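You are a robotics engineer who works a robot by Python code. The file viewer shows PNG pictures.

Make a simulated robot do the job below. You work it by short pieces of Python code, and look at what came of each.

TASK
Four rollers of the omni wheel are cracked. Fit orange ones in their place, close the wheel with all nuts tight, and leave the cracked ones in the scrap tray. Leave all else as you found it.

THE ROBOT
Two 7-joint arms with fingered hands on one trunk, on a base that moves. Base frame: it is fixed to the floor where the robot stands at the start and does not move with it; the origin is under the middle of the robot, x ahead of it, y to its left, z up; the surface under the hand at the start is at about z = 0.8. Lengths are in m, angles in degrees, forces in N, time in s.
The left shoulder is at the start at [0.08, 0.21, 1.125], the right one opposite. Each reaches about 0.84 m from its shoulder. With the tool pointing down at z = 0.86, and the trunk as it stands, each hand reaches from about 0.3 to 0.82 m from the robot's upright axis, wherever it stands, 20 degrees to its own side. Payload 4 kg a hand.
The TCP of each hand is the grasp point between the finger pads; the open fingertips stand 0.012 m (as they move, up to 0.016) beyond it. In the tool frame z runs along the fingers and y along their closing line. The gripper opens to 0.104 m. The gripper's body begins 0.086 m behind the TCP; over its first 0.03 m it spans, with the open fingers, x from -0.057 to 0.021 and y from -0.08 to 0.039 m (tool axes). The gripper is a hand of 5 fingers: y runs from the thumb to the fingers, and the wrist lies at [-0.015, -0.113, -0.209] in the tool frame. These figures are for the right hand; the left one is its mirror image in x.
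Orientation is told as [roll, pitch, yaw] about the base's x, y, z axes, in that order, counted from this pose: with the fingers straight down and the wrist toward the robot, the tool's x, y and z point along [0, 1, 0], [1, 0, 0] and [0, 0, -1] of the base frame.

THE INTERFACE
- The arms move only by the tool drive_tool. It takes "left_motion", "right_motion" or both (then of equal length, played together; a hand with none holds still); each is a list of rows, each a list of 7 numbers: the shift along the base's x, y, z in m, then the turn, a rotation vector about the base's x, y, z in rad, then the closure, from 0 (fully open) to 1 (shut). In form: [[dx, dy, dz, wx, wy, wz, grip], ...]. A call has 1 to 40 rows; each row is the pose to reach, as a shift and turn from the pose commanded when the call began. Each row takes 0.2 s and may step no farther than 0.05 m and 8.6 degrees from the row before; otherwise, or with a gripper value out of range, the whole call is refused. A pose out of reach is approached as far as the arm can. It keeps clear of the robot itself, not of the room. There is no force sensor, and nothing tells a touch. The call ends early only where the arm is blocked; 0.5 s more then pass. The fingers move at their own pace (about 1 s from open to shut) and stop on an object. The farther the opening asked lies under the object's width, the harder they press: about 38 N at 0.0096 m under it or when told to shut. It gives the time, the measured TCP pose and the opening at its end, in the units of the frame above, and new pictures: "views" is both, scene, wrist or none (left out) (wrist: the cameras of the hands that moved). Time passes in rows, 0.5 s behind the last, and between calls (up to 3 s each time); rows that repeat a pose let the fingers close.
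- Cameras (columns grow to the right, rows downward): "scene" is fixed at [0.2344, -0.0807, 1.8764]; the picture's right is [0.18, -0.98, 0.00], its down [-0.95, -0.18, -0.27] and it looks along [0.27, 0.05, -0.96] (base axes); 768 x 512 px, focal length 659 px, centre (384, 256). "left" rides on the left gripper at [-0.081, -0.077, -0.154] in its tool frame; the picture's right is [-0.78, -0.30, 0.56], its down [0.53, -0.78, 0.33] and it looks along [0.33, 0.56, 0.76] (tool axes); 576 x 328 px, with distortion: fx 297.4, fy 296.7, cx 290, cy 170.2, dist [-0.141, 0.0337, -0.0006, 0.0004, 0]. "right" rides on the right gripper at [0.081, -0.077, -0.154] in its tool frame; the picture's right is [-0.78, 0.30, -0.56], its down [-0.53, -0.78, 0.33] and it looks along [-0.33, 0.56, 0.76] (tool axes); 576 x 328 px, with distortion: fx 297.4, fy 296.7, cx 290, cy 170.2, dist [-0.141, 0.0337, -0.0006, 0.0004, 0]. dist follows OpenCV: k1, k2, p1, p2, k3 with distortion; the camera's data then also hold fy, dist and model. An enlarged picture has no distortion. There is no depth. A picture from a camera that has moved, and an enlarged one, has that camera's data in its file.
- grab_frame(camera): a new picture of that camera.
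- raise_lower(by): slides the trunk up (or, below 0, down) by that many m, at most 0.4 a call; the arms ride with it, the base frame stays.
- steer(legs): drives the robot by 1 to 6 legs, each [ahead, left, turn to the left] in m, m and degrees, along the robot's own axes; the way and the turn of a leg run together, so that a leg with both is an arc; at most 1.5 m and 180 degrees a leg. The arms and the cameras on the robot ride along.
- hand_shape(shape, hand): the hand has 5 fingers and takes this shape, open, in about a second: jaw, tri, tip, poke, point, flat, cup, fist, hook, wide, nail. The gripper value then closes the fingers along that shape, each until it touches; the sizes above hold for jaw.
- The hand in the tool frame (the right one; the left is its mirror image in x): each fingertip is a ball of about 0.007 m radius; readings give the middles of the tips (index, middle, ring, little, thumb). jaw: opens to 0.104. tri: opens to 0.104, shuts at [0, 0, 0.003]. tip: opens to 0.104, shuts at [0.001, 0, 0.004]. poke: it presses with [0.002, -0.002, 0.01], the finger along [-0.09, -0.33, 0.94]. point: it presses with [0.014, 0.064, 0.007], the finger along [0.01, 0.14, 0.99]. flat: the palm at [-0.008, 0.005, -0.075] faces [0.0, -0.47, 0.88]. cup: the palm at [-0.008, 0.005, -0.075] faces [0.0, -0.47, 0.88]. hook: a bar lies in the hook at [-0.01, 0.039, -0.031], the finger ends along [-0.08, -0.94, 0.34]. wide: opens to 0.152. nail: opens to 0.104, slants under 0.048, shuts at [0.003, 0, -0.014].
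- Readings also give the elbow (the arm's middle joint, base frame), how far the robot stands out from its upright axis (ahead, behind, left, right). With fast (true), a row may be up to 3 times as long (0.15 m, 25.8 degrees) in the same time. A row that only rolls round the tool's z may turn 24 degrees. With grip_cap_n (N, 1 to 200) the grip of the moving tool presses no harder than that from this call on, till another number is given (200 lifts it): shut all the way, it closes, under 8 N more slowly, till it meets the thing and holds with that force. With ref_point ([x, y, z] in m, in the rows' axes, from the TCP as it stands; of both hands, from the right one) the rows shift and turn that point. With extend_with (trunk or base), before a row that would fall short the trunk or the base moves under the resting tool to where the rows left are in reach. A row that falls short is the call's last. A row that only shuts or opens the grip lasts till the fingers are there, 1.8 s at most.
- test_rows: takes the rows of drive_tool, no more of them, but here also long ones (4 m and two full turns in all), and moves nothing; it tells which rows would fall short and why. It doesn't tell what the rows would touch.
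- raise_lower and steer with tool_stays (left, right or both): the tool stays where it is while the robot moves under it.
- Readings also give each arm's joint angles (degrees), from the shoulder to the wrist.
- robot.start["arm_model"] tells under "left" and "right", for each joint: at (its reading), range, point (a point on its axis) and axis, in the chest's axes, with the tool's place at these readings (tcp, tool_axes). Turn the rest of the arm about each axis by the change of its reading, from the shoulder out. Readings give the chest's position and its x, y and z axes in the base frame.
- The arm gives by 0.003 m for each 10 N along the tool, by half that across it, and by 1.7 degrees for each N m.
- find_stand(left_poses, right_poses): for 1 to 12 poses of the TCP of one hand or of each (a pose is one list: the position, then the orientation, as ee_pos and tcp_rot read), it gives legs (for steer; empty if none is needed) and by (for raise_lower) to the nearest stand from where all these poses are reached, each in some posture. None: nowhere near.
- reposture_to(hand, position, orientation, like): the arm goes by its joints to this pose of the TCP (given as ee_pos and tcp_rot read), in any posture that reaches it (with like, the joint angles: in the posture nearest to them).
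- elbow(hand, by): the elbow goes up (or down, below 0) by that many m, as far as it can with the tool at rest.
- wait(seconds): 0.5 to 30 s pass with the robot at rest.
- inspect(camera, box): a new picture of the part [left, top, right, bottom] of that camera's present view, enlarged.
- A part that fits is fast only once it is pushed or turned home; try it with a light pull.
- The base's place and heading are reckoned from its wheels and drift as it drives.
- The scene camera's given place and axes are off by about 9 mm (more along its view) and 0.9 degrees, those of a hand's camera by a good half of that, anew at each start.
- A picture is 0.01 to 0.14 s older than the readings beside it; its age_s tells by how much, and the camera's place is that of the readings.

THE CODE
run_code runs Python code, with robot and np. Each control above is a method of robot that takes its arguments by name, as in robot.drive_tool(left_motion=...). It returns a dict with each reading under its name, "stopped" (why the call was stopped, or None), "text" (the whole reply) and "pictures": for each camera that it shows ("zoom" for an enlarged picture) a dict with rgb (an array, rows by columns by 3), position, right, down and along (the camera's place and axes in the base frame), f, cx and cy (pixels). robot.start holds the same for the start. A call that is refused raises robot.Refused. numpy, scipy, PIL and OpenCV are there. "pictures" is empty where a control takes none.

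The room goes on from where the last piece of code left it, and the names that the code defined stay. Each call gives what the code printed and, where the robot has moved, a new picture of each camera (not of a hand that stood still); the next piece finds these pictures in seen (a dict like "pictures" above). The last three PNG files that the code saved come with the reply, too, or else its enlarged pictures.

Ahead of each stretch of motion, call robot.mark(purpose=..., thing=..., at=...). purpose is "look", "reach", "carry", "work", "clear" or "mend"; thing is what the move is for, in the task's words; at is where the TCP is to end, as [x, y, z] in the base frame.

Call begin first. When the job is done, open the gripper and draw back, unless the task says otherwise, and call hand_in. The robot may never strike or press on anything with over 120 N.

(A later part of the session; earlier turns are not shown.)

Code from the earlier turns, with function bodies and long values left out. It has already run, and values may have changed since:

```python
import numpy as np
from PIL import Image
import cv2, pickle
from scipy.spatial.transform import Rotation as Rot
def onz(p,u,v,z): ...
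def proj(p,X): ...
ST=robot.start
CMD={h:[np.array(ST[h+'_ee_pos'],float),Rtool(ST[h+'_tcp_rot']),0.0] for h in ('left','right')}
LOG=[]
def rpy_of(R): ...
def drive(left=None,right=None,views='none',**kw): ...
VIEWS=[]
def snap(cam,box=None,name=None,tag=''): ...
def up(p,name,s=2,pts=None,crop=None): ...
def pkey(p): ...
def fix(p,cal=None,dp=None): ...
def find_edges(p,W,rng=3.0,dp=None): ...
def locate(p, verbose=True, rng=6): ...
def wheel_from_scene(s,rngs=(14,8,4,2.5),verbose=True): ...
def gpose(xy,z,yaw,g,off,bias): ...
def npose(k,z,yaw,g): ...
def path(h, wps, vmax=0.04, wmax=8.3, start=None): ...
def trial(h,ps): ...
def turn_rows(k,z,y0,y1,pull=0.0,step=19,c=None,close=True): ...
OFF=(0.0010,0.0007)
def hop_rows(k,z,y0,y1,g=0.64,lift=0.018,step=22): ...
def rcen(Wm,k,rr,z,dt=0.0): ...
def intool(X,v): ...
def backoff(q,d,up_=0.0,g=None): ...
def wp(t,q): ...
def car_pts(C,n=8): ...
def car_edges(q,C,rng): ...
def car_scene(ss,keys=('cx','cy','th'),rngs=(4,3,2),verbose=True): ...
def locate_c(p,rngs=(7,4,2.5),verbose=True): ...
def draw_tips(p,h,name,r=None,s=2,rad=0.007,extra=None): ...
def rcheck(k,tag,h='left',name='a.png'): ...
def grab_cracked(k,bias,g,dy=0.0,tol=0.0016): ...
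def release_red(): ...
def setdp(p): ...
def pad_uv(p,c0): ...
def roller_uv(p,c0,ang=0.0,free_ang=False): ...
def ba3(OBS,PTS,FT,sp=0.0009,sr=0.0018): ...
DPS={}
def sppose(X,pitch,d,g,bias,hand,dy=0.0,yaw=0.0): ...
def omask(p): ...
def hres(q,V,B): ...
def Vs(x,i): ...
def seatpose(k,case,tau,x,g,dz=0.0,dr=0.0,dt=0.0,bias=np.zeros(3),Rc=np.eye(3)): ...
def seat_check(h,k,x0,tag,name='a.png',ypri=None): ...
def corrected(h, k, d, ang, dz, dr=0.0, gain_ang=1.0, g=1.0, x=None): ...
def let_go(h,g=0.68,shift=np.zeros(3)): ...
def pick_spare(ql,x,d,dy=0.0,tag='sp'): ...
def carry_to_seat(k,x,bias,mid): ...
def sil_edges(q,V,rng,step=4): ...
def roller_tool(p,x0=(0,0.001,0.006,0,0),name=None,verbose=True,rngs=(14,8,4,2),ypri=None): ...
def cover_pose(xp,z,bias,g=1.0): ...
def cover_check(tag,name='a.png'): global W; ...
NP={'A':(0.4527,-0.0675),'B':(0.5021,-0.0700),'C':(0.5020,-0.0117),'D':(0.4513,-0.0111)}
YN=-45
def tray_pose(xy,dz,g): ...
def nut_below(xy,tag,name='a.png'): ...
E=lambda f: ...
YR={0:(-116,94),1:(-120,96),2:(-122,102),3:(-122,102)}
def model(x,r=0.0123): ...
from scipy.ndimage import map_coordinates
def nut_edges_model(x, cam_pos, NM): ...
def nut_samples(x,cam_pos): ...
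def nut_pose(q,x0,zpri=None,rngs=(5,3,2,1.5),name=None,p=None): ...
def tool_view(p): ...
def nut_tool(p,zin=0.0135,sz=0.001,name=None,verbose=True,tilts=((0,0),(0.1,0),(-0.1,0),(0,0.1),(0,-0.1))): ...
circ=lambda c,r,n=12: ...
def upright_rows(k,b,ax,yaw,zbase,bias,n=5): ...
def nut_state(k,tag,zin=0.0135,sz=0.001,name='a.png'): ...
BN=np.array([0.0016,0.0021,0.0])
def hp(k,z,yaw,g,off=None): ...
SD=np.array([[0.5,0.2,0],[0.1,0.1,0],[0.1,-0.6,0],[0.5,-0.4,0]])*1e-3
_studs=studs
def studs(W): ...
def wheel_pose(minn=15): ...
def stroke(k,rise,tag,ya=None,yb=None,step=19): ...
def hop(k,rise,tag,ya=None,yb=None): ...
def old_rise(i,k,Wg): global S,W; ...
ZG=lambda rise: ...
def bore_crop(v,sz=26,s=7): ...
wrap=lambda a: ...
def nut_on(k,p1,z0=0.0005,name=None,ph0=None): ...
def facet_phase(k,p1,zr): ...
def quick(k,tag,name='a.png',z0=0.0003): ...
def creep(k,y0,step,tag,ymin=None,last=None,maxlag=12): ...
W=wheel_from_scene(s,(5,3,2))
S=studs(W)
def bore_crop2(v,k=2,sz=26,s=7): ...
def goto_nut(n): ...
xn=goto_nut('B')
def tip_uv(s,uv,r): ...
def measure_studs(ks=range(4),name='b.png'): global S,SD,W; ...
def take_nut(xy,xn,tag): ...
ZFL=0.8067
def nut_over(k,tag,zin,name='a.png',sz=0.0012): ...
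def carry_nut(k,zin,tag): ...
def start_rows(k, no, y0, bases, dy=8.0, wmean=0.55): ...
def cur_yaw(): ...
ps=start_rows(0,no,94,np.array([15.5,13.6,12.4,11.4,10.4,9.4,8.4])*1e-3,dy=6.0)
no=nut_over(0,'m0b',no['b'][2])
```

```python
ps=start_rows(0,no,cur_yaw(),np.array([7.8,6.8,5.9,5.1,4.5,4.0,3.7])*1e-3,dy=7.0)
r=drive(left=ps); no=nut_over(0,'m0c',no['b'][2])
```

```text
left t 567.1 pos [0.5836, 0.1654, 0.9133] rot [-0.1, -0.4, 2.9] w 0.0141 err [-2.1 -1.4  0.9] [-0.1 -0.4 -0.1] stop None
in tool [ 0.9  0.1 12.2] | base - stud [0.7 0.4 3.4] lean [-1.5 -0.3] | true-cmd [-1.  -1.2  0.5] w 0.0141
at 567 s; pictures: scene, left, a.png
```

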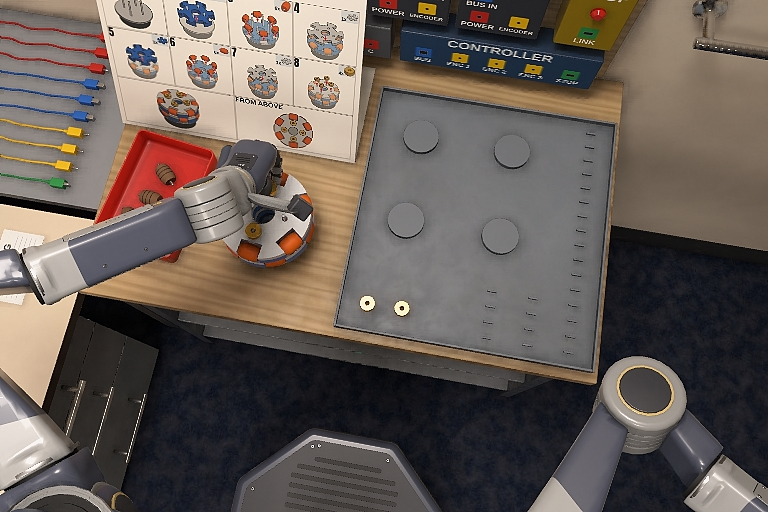

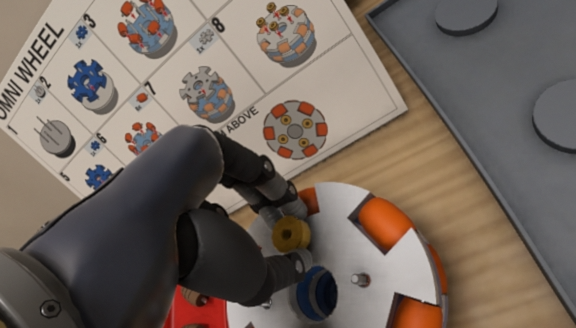

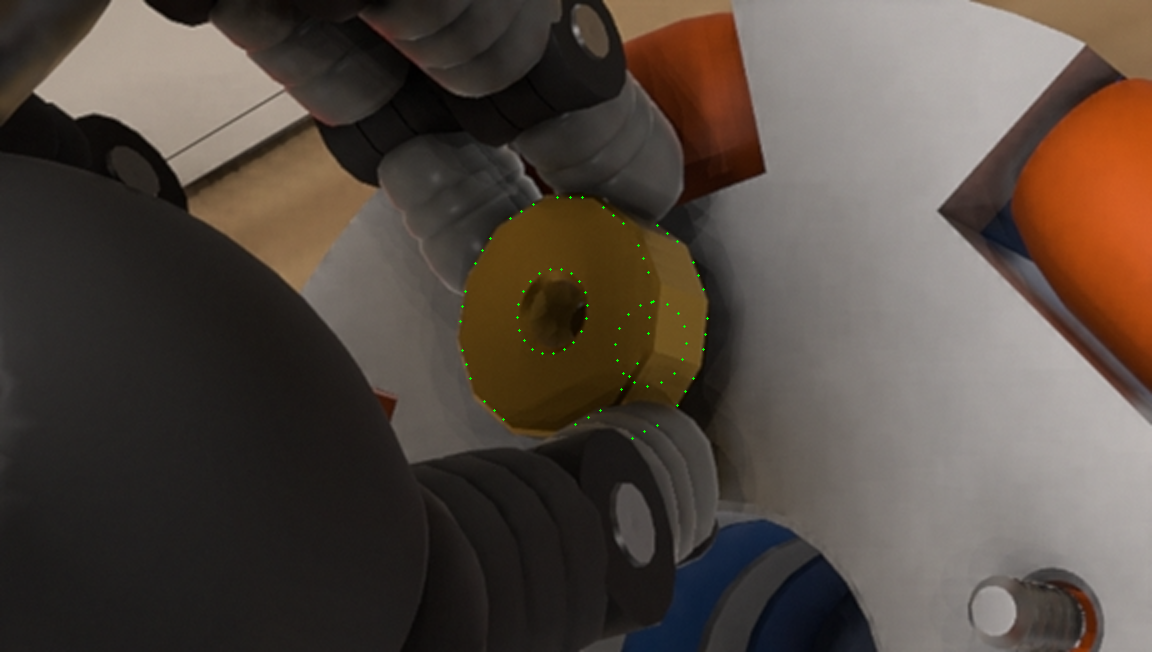

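```python
def state(k,tag,rise,name='a.png',scene=True):
    p=snap('left',[215,150,445,328],tag=tag); dp=locate(p,False,rng=8); R=Rot.from_rotvec(dp[3:]).as_matrix()@p['Rt']; P=p['tcp']+dp[:3]
    p1=snap('left',[235,185,345,285],tag=tag); zr,_,cost=nut_on(k,p1,rise,name=name); wph,qq=facet_phase(k,p1,zr); b=R.T@(np.array([S[k,0],S[k,1],W['z']+zr])-P); yaw=rpy_of(p1['Rt'])[2]
    o=dict(rise=zr,wph=wph,ph=(wph-yaw)%30,b=b,cost=cost,dcam=-np.degrees(dp[5]),w=ST['left_grip_width'],dS=0,dth=0,n=0,yaw=yaw,err=P-CMD['left'][0])
    if scene:
        s=snap('scene',[200,155,328,270],tag='w'); Wn=wheel_from_scene(s,(6,3,2),verbose=False); o.update(n=len(find_edges(s,Wn,2)[0]),dS=np.linalg.norm(studs(Wn)-S,axis=1).max(),dth=np.degrees(Wn['th']-W['th']),Wn=Wn)
    print('   rise %.2f phase %.1f (tool %.1f) fit %.2f base in tool'%(zr*1000,wph,o['ph'],cost),(b*1000).round(1),'wheel %.1f mm %.2f deg n %d'%(o['dS']*1000,o['dth'],o['n']))
    return o
def stroke(k,rise,tag,yb=None,step=19,close=True,push=0.0):
    ya=cur_yaw(); yb=YR[k][0] if yb is None else yb; c=CMD['left']
    ps=turn_rows(k,c[0][2],ya,yb,step=step,close=close,pull=-push); r=drive(left=ps,grip_cap_n=10)
    o=state(k,tag,rise-(ya-yb)/360*0.001)
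    return (not r['stopped']) and (o['dS']<0.0015 or o['n']<30) and o['w']>0.011,o
def hop(k,rise,tag,yb=None):
    ya=cur_yaw(); yb=YR[k][1] if yb is None else yb
    r=drive(left=hop_rows(k,ZG(rise),ya,yb)); o=state(k,tag,rise,name='b.png')
    return (not r['stopped']) and np.linalg.norm(o['b'][:2]-OFF)<0.003 and o['cost']<0.4 and (o['dS']<0.0015 or o['n']<30),o
def screw(k,rise,n,tag):
    for i in range(n):
        ok,o1=stroke(k,rise,tag); 
        if not ok: print('STOP'); return None
        ok,o2=hop(k,o1['rise']*0.5+0.5*(rise-(YR[k][1]-YR[k][0])/360*0.001),tag+'o'); rise=(o1['rise']+o2['rise'])/2; print('rise',round(rise*1000,2))
        if not ok: print('STOP'); return None
    return rise
ZG=lambda rise:W['z']+rise+0.0117
ok,o1=stroke(0,0.0042,'m0d',step=17,close=False,push=0.0005)
if ok:
    ok,o2=hop(0,0.0039,'m0e'); RISE=(o1['rise']+o2['rise'])/2; print(RISE)
    if ok: RISE=screw(0,RISE,2,'m0f')
```

```text
left t 569.3 pos [0.5833, 0.1674, 0.9145] rot [0.0, -0.3, -116.0] w 0.0137 err [-1.8 -1.9  2.9] [-0.3  0.1 -0. ] stop None
   rise 3.29 phase 19.3 (tool 15.3) fit 0.10 base in tool [ 1.3  0.1 12.4] wheel 0.1 mm -0.03 deg n 115
left t 573.8 pos [0.585, 0.1654, 0.9138] rot [0.1, -0.2, 93.8] w 0.0374 err [-1.7 -2.2  0.9] [ 0.2  0.1 -0.2] stop None
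   rise 3.61 phase 20.0 (tool 16.2) fit 0.15 base in tool [ 1.2  0.  13.4] wheel 0.2 mm 0.02 deg n 50
0.0034475222748792667
left t 577.7 pos [0.5835, 0.1672, 0.9139] rot [-0.1, -0.4, -116.2] w 0.0163 err [-1.6 -2.1  1.5] [-0.3  0.3 -0.2] stop None
   rise 2.68 phase 23.9 (tool 20.1) fit 0.09 base in tool [ 0.8  0.3 13.2] wheel 0.1 mm -0.04 deg n 114
left t 582.2 pos [0.5853, 0.1659, 0.914] rot [0.0, -0.4, 94.1] w 0.0363 err [-1.4 -1.7  2.2] [0.4 0.  0.1] stop None
   rise 2.93 phase 24.9 (tool 20.8) fit 0.08 base in tool [ 1.4 -0.2 13.4] wheel 0.2 mm 0.03 deg n 51
rise 2.8
left t 586.4 pos [0.5832, 0.1662, 0.913] rot [0.4, -0.2, -116.1] w 0.0161 err [-1.9 -3.1  1.8] [-0.4 -0.3 -0.1] stop None
   rise 2.16 phase 25.6 (tool 21.7) fit 0.09 base in tool [ 1.1  0.1 13.3] wheel 0.1 mm -0.05 deg n 115
left t 591.0 pos [0.5849, 0.1661, 0.9124] rot [0.1, -0.2, 94.1] w 0.0369 err [-1.8 -1.5  1.2] [0.2 0.1 0.1] stop None
   rise 2.32 phase 24.6 (tool 20.5) fit 0.15 base in tool [ 1.6  0.8 13.4] wheel 0.2 mm 0.02 deg n 50
rise 2.24
at 591 s; pictures: scene, left, a.png, b.png
```

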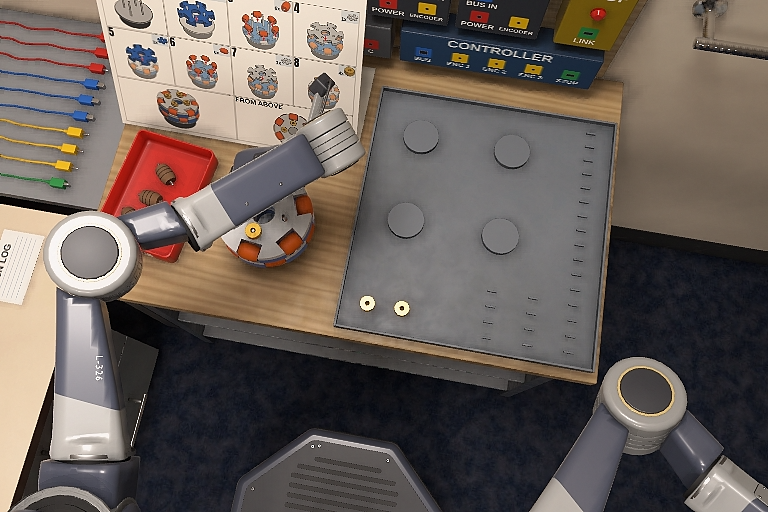

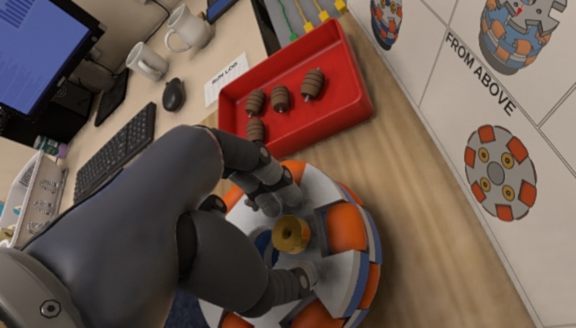

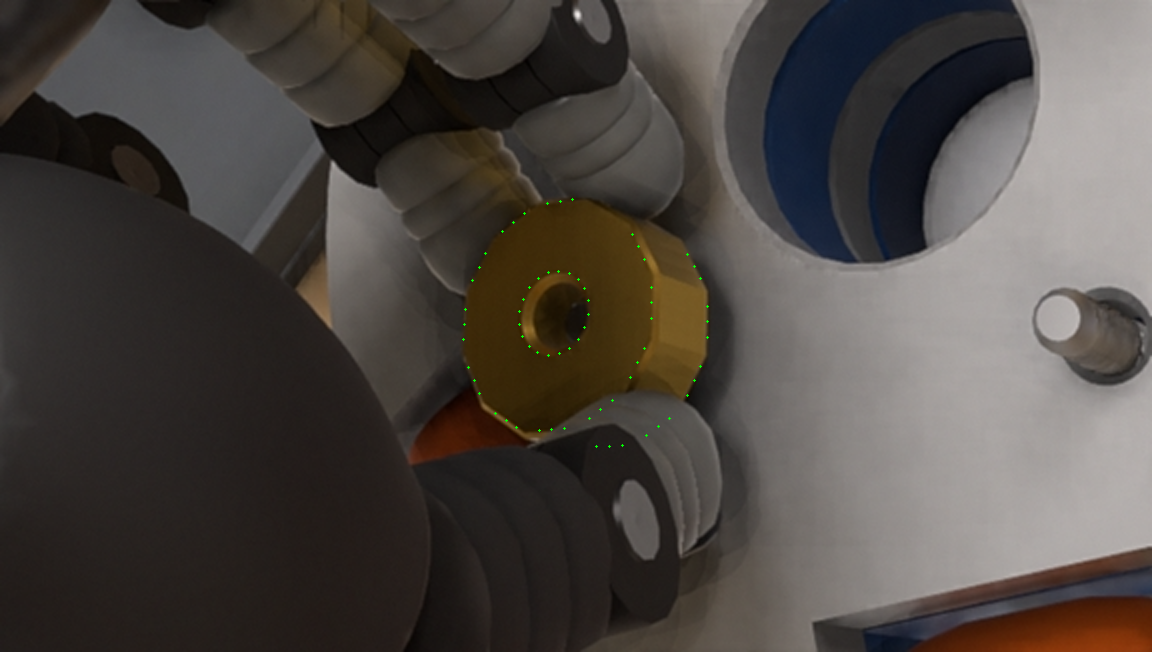

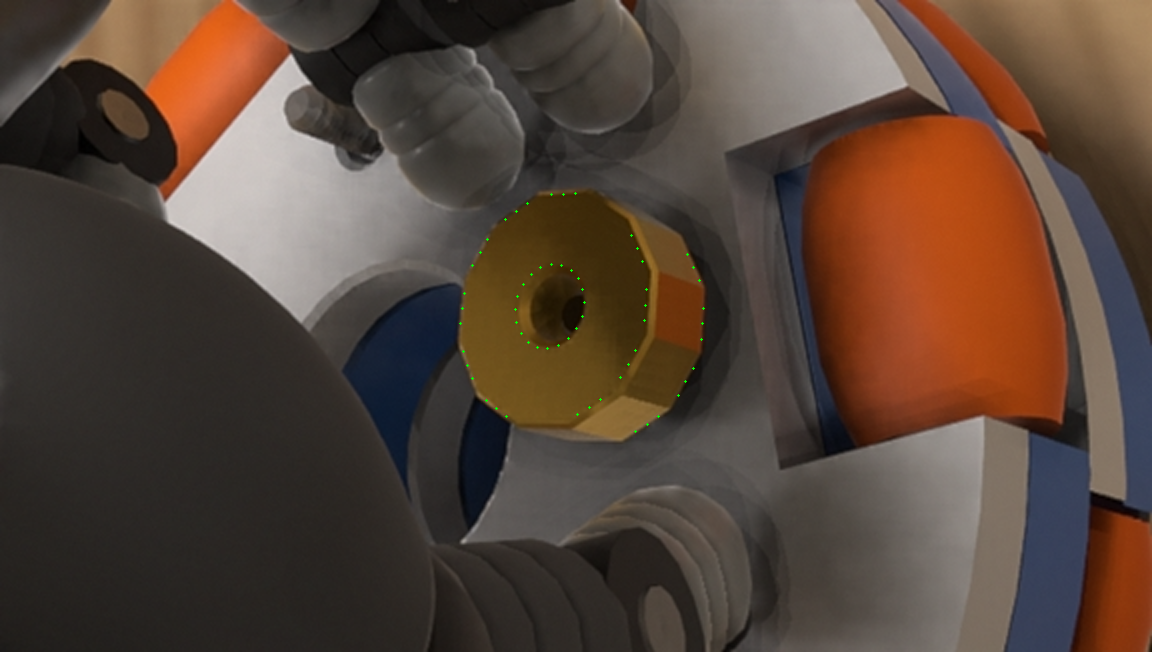

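```python
ZG=lambda rise:W['z']+rise+0.0108
RISE=screw(0,RISE,3,'m0g')
```

```text
left t 595.8 pos [0.5841, 0.1666, 0.9121] rot [0.0, -0.2, -116.0] w 0.0169 err [-1.  -2.7  1.5] [-0.2  0.1 -0. ] stop None
   rise 1.56 phase 23.3 (tool 19.3) fit 0.07 base in tool [ 1.2  0.4 13.1] wheel 0.1 mm -0.06 deg n 115
left t 600.6 pos [0.586, 0.1657, 0.91] rot [0.1, -0.1, 93.9] w 0.0381 err [-0.7 -1.9  0.3] [ 0.1  0.1 -0.1] stop None
   rise 1.74 phase 24.8 (tool 20.9) fit 0.12 base in tool [ 2.   0.4 11.5] wheel 0.2 mm 0.01 deg n 50
rise 1.65
left t 604.8 pos [0.583, 0.1672, 0.911] rot [0.4, -0.1, -116.2] w 0.0172 err [-2.1 -2.1  1.8] [-0.3 -0.3 -0.2] stop None
   rise 0.98 phase 24.8 (tool 21.0) fit 0.12 base in tool [ 1.1  0.2 11.8] wheel 0.1 mm -0.05 deg n 110
left t 609.5 pos [0.5849, 0.1651, 0.9095] rot [0.0, -0.2, 93.9] w 0.038 err [-1.8 -2.5  0.3] [ 0.2  0.  -0.1] stop None
   rise 1.12 phase 26.1 (tool 22.2) fit 0.16 base in tool [ 1.2  0.4 11.4] wheel 0.2 mm -0.01 deg n 49
rise 1.05
left t 613.4 pos [0.5832, 0.1675, 0.9095] rot [0.4, 0.0, -116.2] w 0.0183 err [-1.9 -1.8  0.9] [-0.2 -0.4 -0.2] stop None
   rise 0.54 phase 9.3 (tool 5.5) fit 0.16 base in tool [ 0.9  1.2 11.1] wheel 0.2 mm -0.07 deg n 113
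left t 618.0 pos [0.5854, 0.1651, 0.9095] rot [0.2, -0.2, 93.8] w 0.0384 err [-1.3 -2.5  0.9] [ 0.2  0.2 -0.2] stop None
   rise 0.75 phase 11.1 (tool 7.3) fit 0.13 base in tool [ 1.8  0.3 11.6] wheel 0.2 mm -0.02 deg n 49
rise 0.65
at 618 s; pictures: scene, left, a.png, b.png
```

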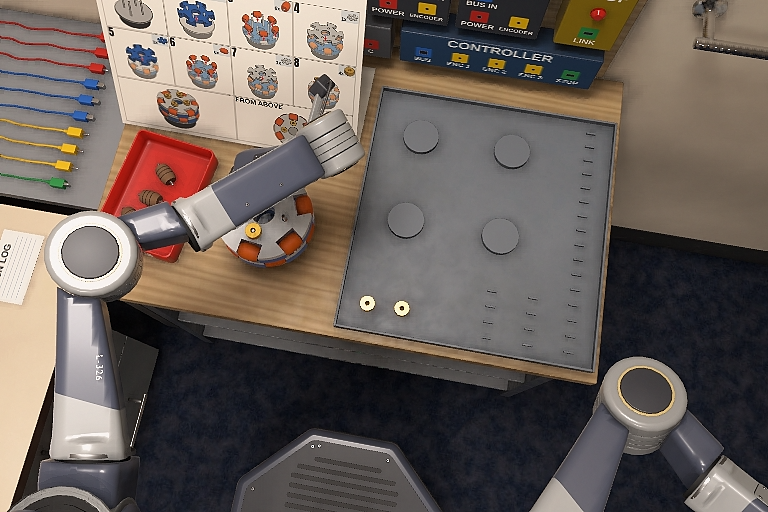

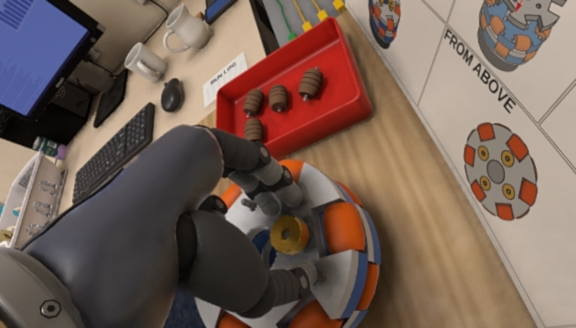

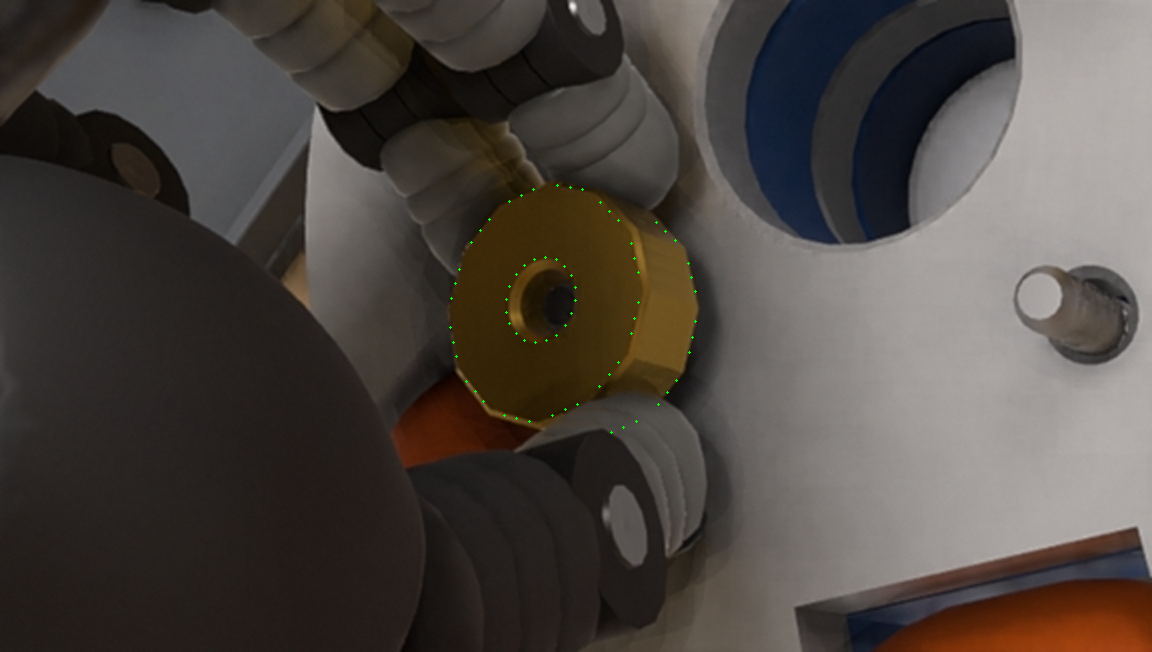

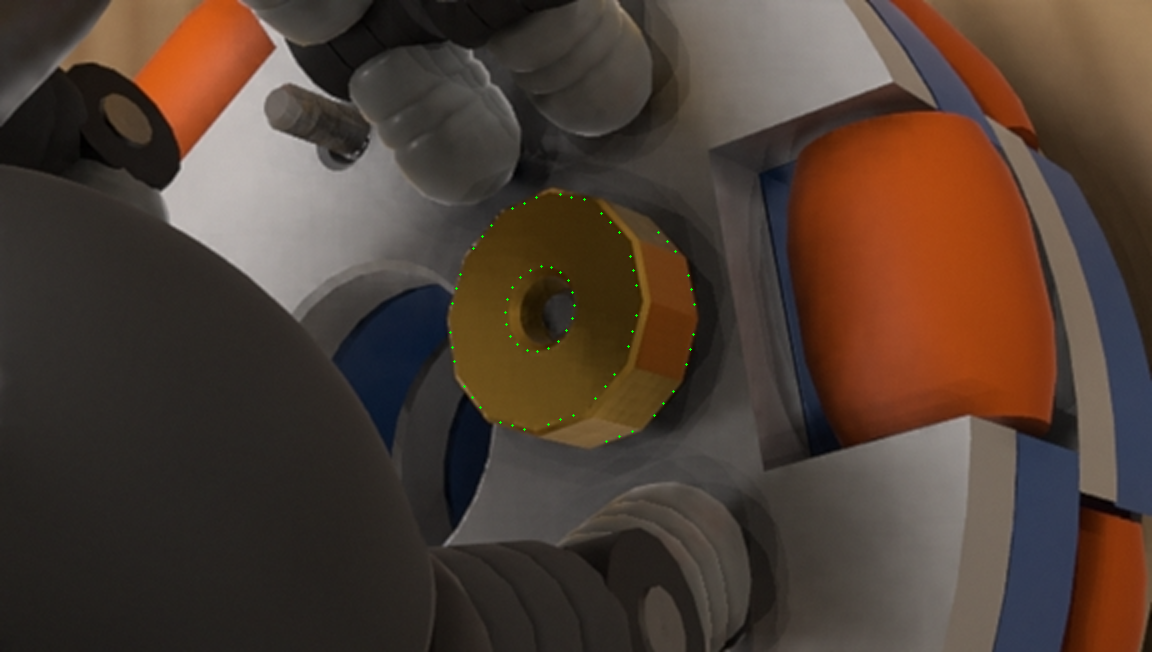

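```python
sel=[v for v in VIEWS if v['cam']=='left' and 930<v['f']<945 and v['tag'] in ('m0g','m0go')]
ref=[v for v in VIEWS if v['cam']=='left' and 930<v['f']<945 and v['tag'] in ('t2f','m2o_4')]
ims=[bore_crop(v) for v in [VIEWS[101],ref[0],ref[1],ref[-1]]+sel[-4:]]
Image.fromarray(np.vstack([np.hstack(ims[:4]),np.hstack(ims[4:8])])).save('a.png')
print([np.round(np.array(l['left_fingertips'])[[0,1,4]]*1000,1).tolist() for l in LOG[-6::2]])
```

```text
[[[-8.4, 13.7, 4.4], [8.9, 15.2, 3.8], [0.4, -16.2, 2.4]], [[-8.7, 14.2, 4.0], [9.6, 16.5, 3.7], [-0.9, -17.5, 3.0]], [[-9.1, 15.5, 4.0], [7.9, 15.9, 4.3], [1.2, -17.0, 3.1]]]
at 618 s; pictures: a.png
```

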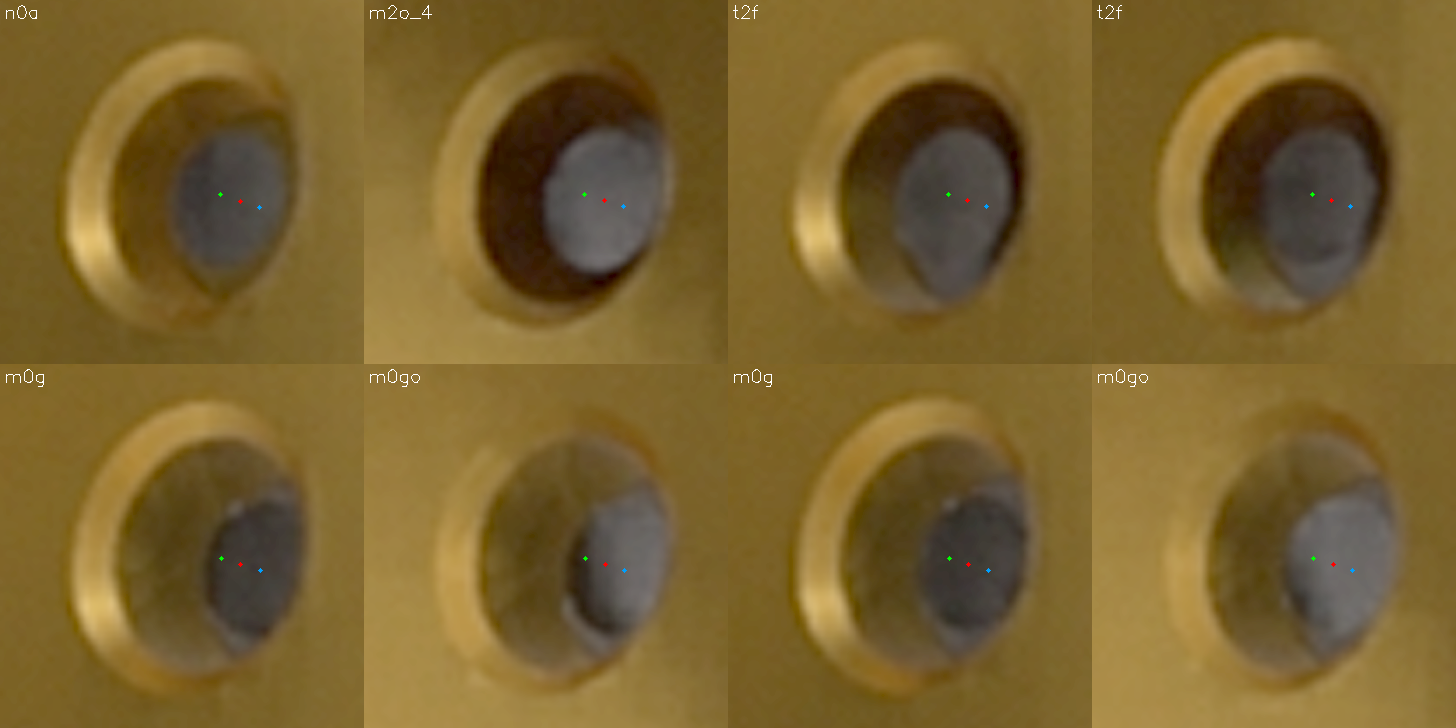

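```python
ZG=lambda rise:W['z']+max(rise,0.0)+0.0116
def stroke(k,rise,tag,yb=None,step=19,close=True,push=0.0,cap=12,z=None):
    ya=cur_yaw(); yb=YR[k][0] if yb is None else yb; c=CMD['left']; z=c[0][2] if z is None else z
    ps=turn_rows(k,z,ya,yb,step=step,close=close,pull=-push,c=[c[0]*[1,1,0]+[0,0,z],c[1],1.0]); r=drive(left=ps,grip_cap_n=cap)
    o=state(k,tag,rise-(ya-yb)/360*0.001)
    return (not r['stopped']) and (o['dS']<0.0015 or o['n']<30) and o['w']>0.011,o
ok,o1=stroke(0,0.00065,'m0h',z=CMD['left'][0][2]+0.0007)
if ok: ok,o2=hop(0,0.0,'m0ho')
sel=[v for v in VIEWS if v['cam']=='left' and 930<v['f']<945 and v['tag'] in ('m0h','m0ho')]
Image.fromarray(np.hstack([bore_crop(v) for v in [VIEWS[101],ref[1]]+sel])).save('c.png')
```

```text
left t 622.3 pos [0.5833, 0.1674, 0.9088] rot [0.4, -0.1, -115.7] w 0.0171 err [-1.8 -1.9  0. ] [-0.3 -0.3  0.3] stop None
   rise 0.26 phase 16.7 (tool 12.4) fit 0.15 base in tool [ 0.8  0.4 12.1] wheel 0.2 mm -0.08 deg n 109
left t 627.4 pos [0.5841, 0.1656, 0.9109] rot [-0.1, -0.2, 93.9] w 0.0371 err [-2.6 -2.   2. ] [ 0.2 -0.1 -0.1] stop None
   rise 0.26 phase 18.5 (tool 14.6) fit 0.14 base in tool [ 1.   0.8 13. ] wheel 0.2 mm -0.07 deg n 50
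at 627 s; pictures: scene, a.png, b.png, c.png
```

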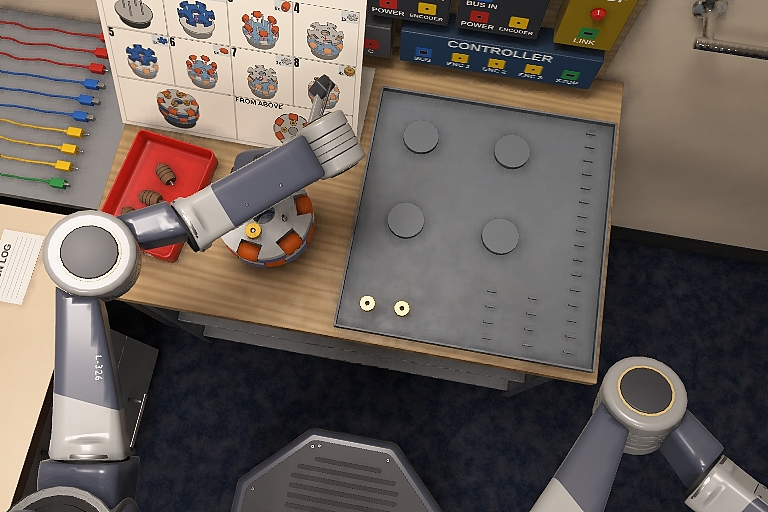

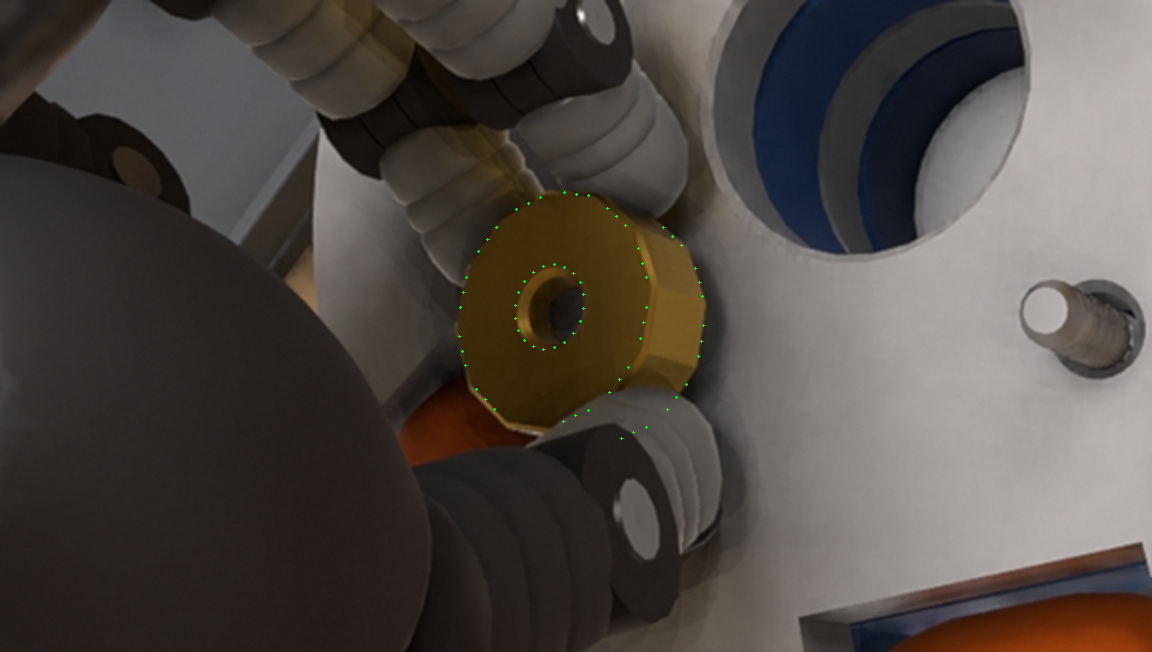

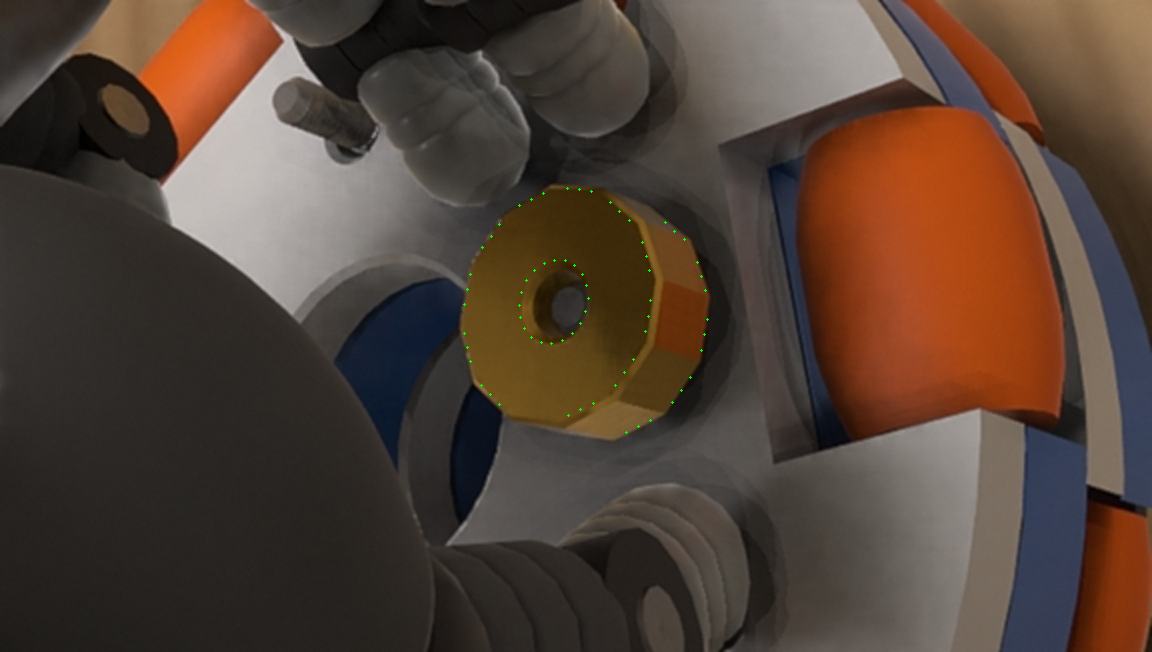

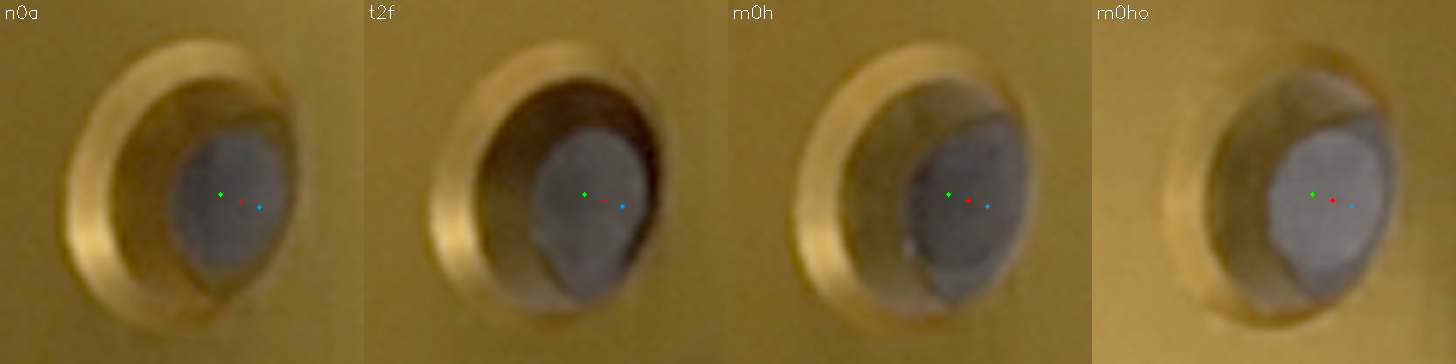

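```python
def tighten(k,first,tag,step=13,cap=18,close=True,dz=0.0,ymin=None,need=24,o=None):
    c=CMD['left']; y=cur_yaw(); z0=c[0][2]+dz; ymin=YR[k][0] if ymin is None else ymin
    if first:
        r=drive(left=turn_rows(k,z0,y,y-first,step=15,close=close,c=[c[0]+[0,0,dz],c[1],1.0]),grip_cap_n=cap); y-=first; z0=CMD['left'][0][2]; o=state(k,tag,0.0)
        if abs(o['dcam'])>1.5 or o['w']<0.011: return 'moved',o
    H=[(y,0.0)]; adv=0.0
    while y-step>=ymin-3:
        y-=step; r=drive(left=[npose(k,z0,y,1.0)],grip_cap_n=cap); prev=o; o=state(k,tag,0.0); tp=np.array(r['left_fingertips'])*1000
        a=(prev['wph']-o['wph']+8)%30-8; adv+=a; H.append((y,adv)); print('     yaw',round(y),'nut advanced',round(a,1),'thumb',tp[4].round(1))
        if r['stopped'] or abs(o['dcam'])>1.5 or (o['n']>30 and (abs(o['dth'])>1.0 or o['dS']>0.002)) or o['w']<0.011: return 'moved',o
        back=[h for h in H if h[0]-y>=need]
        if back and adv-back[-1][1]<0.2*need: return 'tight',o
    return 'end',o
why,o=tighten(0,50,'t0',dz=-0.0007); print(why)
```

```text
left t 629.9 pos [0.5848, 0.1667, 0.9091] rot [0.2, -0.1, 43.9] w 0.0156 err [-1.1 -0.4  1. ] [ 0.2  0.1 -0.1] stop None
   rise 0.54 phase 2.8 (tool 18.9) fit 0.09 base in tool [ 1.1  0.1 11.7] wheel 0.3 mm -0.13 deg n 38
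left t 630.6 pos [0.5844, 0.1668, 0.9089] rot [-0.1, 0.1, 31.0] w 0.0161 err [-1.2 -0.3  0.8] [-0.1  0.   0. ] stop None
   rise 0.70 phase 20.1 (tool 19.1) fit 0.09 base in tool [ 1.   0.1 11.4] wheel 0.2 mm -0.08 deg n 53
     yaw 31 nut advanced 12.7 thumb [ -0.8 -16.4   2.5]
left t 631.3 pos [0.584, 0.1648, 0.908] rot [0.1, -0.4, 18.1] w 0.016 err [-1.3 -2.3 -0.1] [ 0.2 -0.3  0.1] stop None
   rise 0.58 phase 8.3 (tool 20.2) fit 0.09 base in tool [ 0.8  0.5 11.4] wheel 0.3 mm -0.10 deg n 57
     yaw 18 nut advanced 11.8 thumb [ -0.8 -16.4   2.5]
left t 631.9 pos [0.584, 0.1649, 0.908] rot [0.1, 0.2, 5.3] w 0.0159 err [-1.1 -2.3 -0.1] [0.1 0.2 0.3] stop None
   rise 0.61 phase 25.9 (tool 20.6) fit 0.08 base in tool [ 0.8  0.3 11.2] wheel 0.3 mm -0.12 deg n 66
     yaw 5 nut advanced 12.4 thumb [ -0.8 -16.4   2.5]
left t 632.6 pos [0.5838, 0.1649, 0.908] rot [0.2, 0.2, -8.0] w 0.0159 err [-1.1 -2.5 -0.1] [ 0.2  0.2 -0. ] stop None
   rise 0.61 phase 28.3 (tool 6.3) fit 0.07 base in tool [ 0.9  0.4 11.3] wheel 0.3 mm -0.12 deg n 81
     yaw -8 nut advanced -2.4 thumb [ -0.8 -16.4   2.5]
left t 633.2 pos [0.5837, 0.1651, 0.9081] rot [-0.1, 0.0, -20.6] w 0.0159 err [-1.  -2.5 -0. ] [-0.1  0.   0.4] stop None
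   rise 0.61 phase 0.7 (tool 21.3) fit 0.08 base in tool [ 0.9  0.5 11.5] wheel 0.3 mm -0.14 deg n 93
     yaw -21 nut advanced -2.4 thumb [ -0.8 -16.4   2.5]
tight
at 633 s; pictures: scene, left, a.png
```

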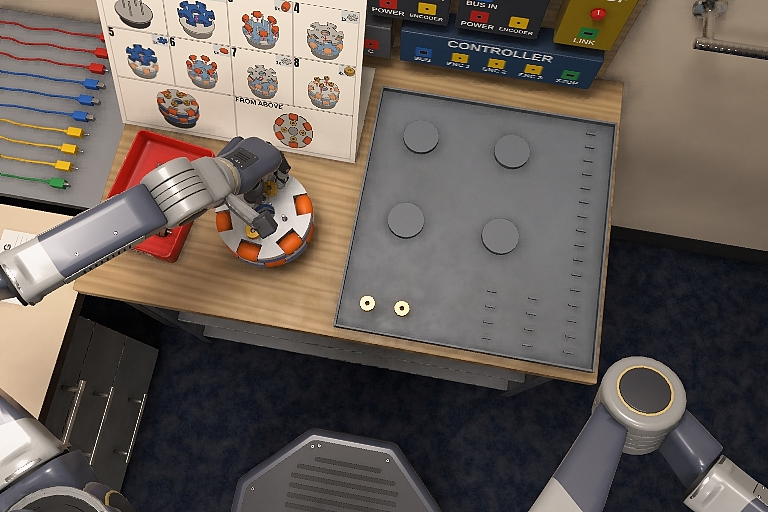

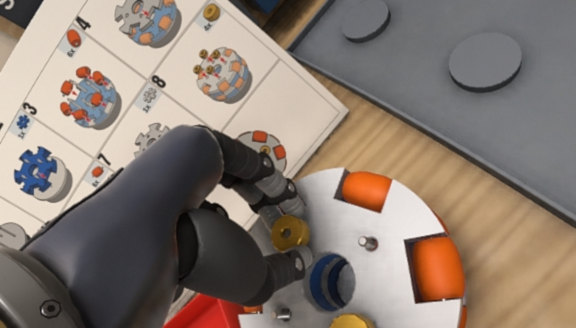

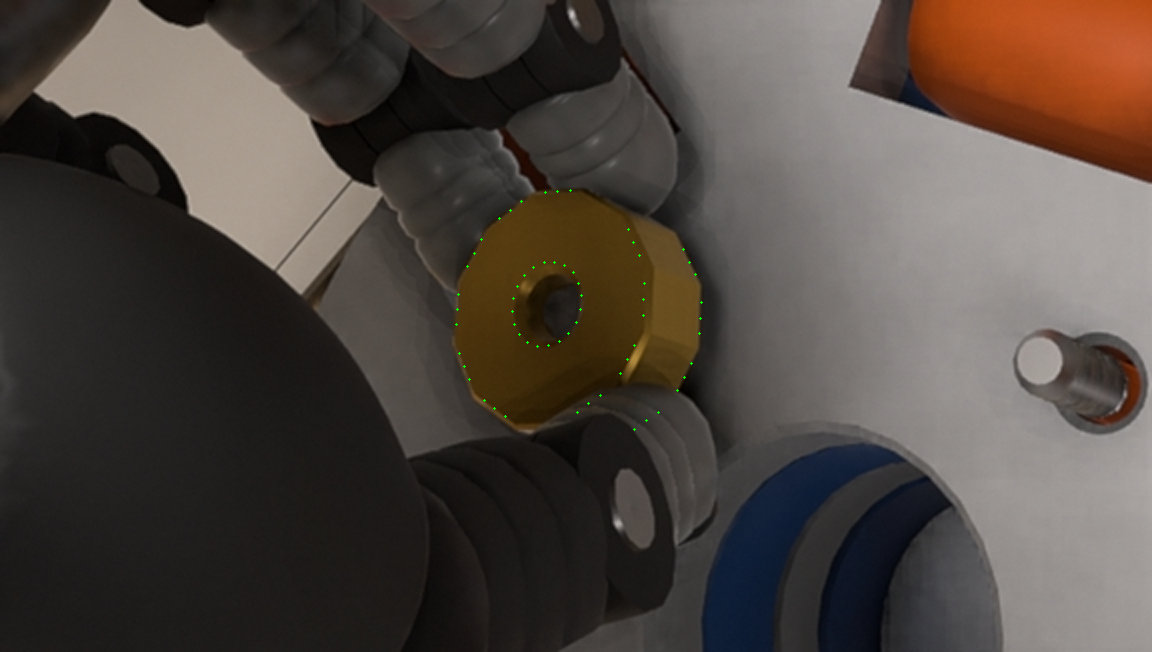

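```python
def montage(tag,n=8,name='a.png'):
    sel=[v for v in VIEWS if v['cam']=='left' and 930<v['f']<945 and v['tag']==tag][-n:]
    ims=[]
    for v in sel:
        im=cv2.resize(v['rgb'][70:250,200:380],None,fx=2,fy=2,interpolation=cv2.INTER_CUBIC); im=np.clip((im/255.)**0.8*290,0,255).astype(np.uint8); cv2.putText(im,str(round(rpy_of(v['Rt'])[2])),(4,18),0,0.6,(255,255,255),1); ims.append(im)
    while len(ims)%4: ims.append(ims[0]*0)
    Image.fromarray(np.vstack([np.hstack(ims[i:i+4]) for i in range(0,len(ims),4)])).save(name)
montage('t0')
```

```text
at 633 s; pictures: a.png
```

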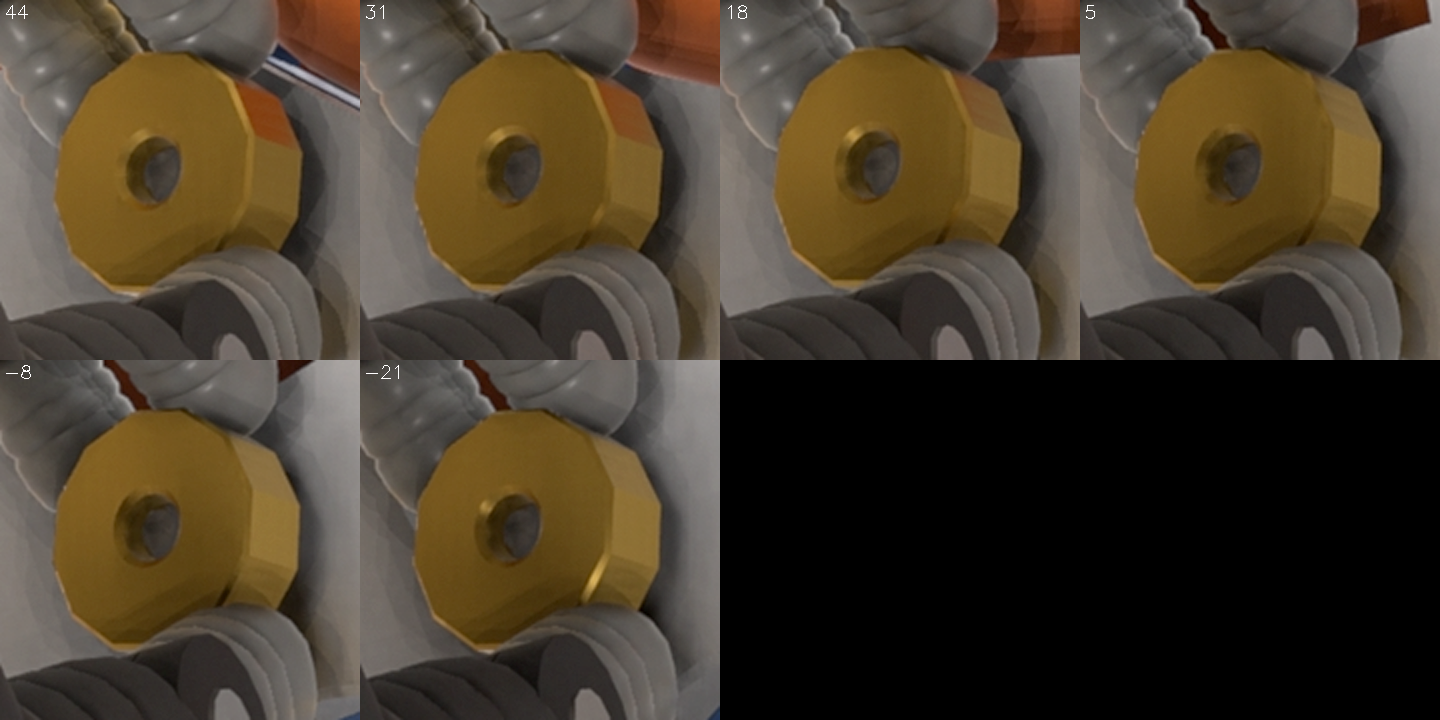

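```python
def facet_phase(k,p1,zr):
    q=fix(p1); im=cv2.GaussianBlur(q['rgb'].astype(np.float32),(0,0),1.0); gx=cv2.Sobel(im,cv2.CV_32F,1,0,ksize=3)/8; gy=cv2.Sobel(im,cv2.CV_32F,0,1,ksize=3)/8
    c=np.array([S[k,0],S[k,1],W['z']+zr]); v=q['position']-c; av=np.arctan2(v[1],v[0]); th=-p1['Rt'][:,1]; sg=np.sign(np.sin(av-np.arctan2(th[1],th[0])))
    A=av+np.radians(np.arange(-30,30,0.5)+sg*14); prof=[]
    for a in A:
        P=np.c_[np.full(7,0.0121*np.cos(a)),np.full(7,0.0121*np.sin(a)),np.linspace(0.006,0.0125,7)]+c; uv=proj(q,P); t=uv[-1]-uv[0]; t/=np.linalg.norm(t)
        g=np.array([(-map_coordinates(gx[...,ch],uv.T[::-1],order=1)*t[1]+map_coordinates(gy[...,ch],uv.T[::-1],order=1)*t[0]) for ch in range(3)]); prof.append(np.linalg.norm(np.median(g,1)))
    prof=np.sqrt(np.array(prof)).reshape(2,60).sum(0); prof=np.convolve(np.r_[prof[-3:],prof,prof[:3]],[1,2,3,4,3,2,1],'valid'); j=prof.argmax()
    return np.degrees(A[j])%30,prof.max()/np.median(prof)
for v in [v for v in VIEWS if v['cam']=='left' and 930<v['f']<945 and v['tag']=='t0']:
    f_,qq=facet_phase(0,v,0.0006); print(round((f_-rpy_of(v['Rt'])[2])%30,1),round(qq,1),end=' | ')
o=state(0,'t0',0.0); why,o=tighten(0,0,'t0b',o=o); print(why); montage('t0b',name='b.png')
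```

```text
19.4 2.4 | 19.6 2.5 | 21.2 2.6 | 21.1 2.6 | 20.8 2.2 | 20.8 2.3 |    rise 0.63 phase 0.2 (tool 20.8) fit 0.07 base in tool [ 0.9  0.5 11.5] wheel 0.3 mm -0.14 deg n 94
left t 633.9 pos [0.5836, 0.1653, 0.9081] rot [0.3, -0.2, -34.0] w 0.0159 err [-0.9 -2.5 -0. ] [ 0.1 -0.3  0. ] stop None
   rise 0.64 phase 17.5 (tool 21.5) fit 0.13 base in tool [ 0.8  0.4 11.3] wheel 0.3 mm -0.12 deg n 91
     yaw -34 nut advanced 12.7 thumb [ -0.8 -16.4   2.5]
left t 634.5 pos [0.5829, 0.1664, 0.9082] rot [-0.1, -0.1, -46.9] w 0.0159 err [-1.6 -1.7  0.1] [-0.1  0.   0.1] stop None
   rise 0.57 phase 5.9 (tool 22.8) fit 0.18 base in tool [ 0.8  0.4 11.2] wheel 0.3 mm -0.15 deg n 92
     yaw -47 nut advanced 11.6 thumb [ -0.8 -16.4   2.5]
left t 635.1 pos [0.583, 0.1664, 0.9077] rot [0.1, -0.2, -59.8] w 0.0164 err [-1.5 -2.  -0.4] [-0.1 -0.2  0.2] stop None
   rise 0.43 phase 24.0 (tool 23.8) fit 0.15 base in tool [ 0.7  0.2 10.8] wheel 0.3 mm -0.15 deg n 105
     yaw -60 nut advanced 11.9 thumb [ -0.8 -16.4   2.5]
left t 635.6 pos [0.5829, 0.1667, 0.9079] rot [0.2, -0.1, -72.8] w 0.0162 err [-1.6 -2.  -0.2] [-0.  -0.2  0.2] stop None
   rise 0.43 phase 13.2 (tool 26.0) fit 0.17 base in tool [ 0.9  0.5 11.2] wheel 0.3 mm -0.15 deg n 108
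     yaw -73 nut advanced 10.8 thumb [ -0.8 -16.4   2.5]
left t 636.2 pos [0.5844, 0.1667, 0.9091] rot [0.2, -0.1, -85.6] w 0.0162 err [-0.2 -2.2  1. ] [-0.1 -0.2  0.4] stop None
   rise 0.42 phase 3.5 (tool 29.1) fit 0.20 base in tool [ 0.7  0.7 11.2] wheel 0.3 mm -0.16 deg n 108
     yaw -86 nut advanced 9.7 thumb [ -0.8 -16.4   2.5]
left t 636.8 pos [0.582, 0.167, 0.9077] rot [0.0, -0.1, -99.0] w 0.0161 err [-2.8 -2.1 -0.4] [-0.1  0.  -0. ] stop None
   rise 0.29 phase 29.3 (tool 8.3) fit 0.14 base in tool [ 2.3  0.6 11.5] wheel 0.3 mm -0.17 deg n 106
     yaw -99 nut advanced 4.2 thumb [ -2.5 -15.9   2.9]
left t 637.4 pos [0.5826, 0.1678, 0.9086] rot [-0.3, -0.4, -111.7] w 0.0157 err [-2.4 -1.5  0.5] [-0.3  0.4  0.3] stop None
   rise 0.17 phase 18.6 (tool 10.3) fit 0.22 base in tool [ 2.5  0.8 11.8] wheel 0.3 mm -0.17 deg n 109
     yaw -112 nut advanced 10.7 thumb [ -2.5 -15.9   2.9]
end
at 637 s; pictures: scene, left, a.png, b.png
```

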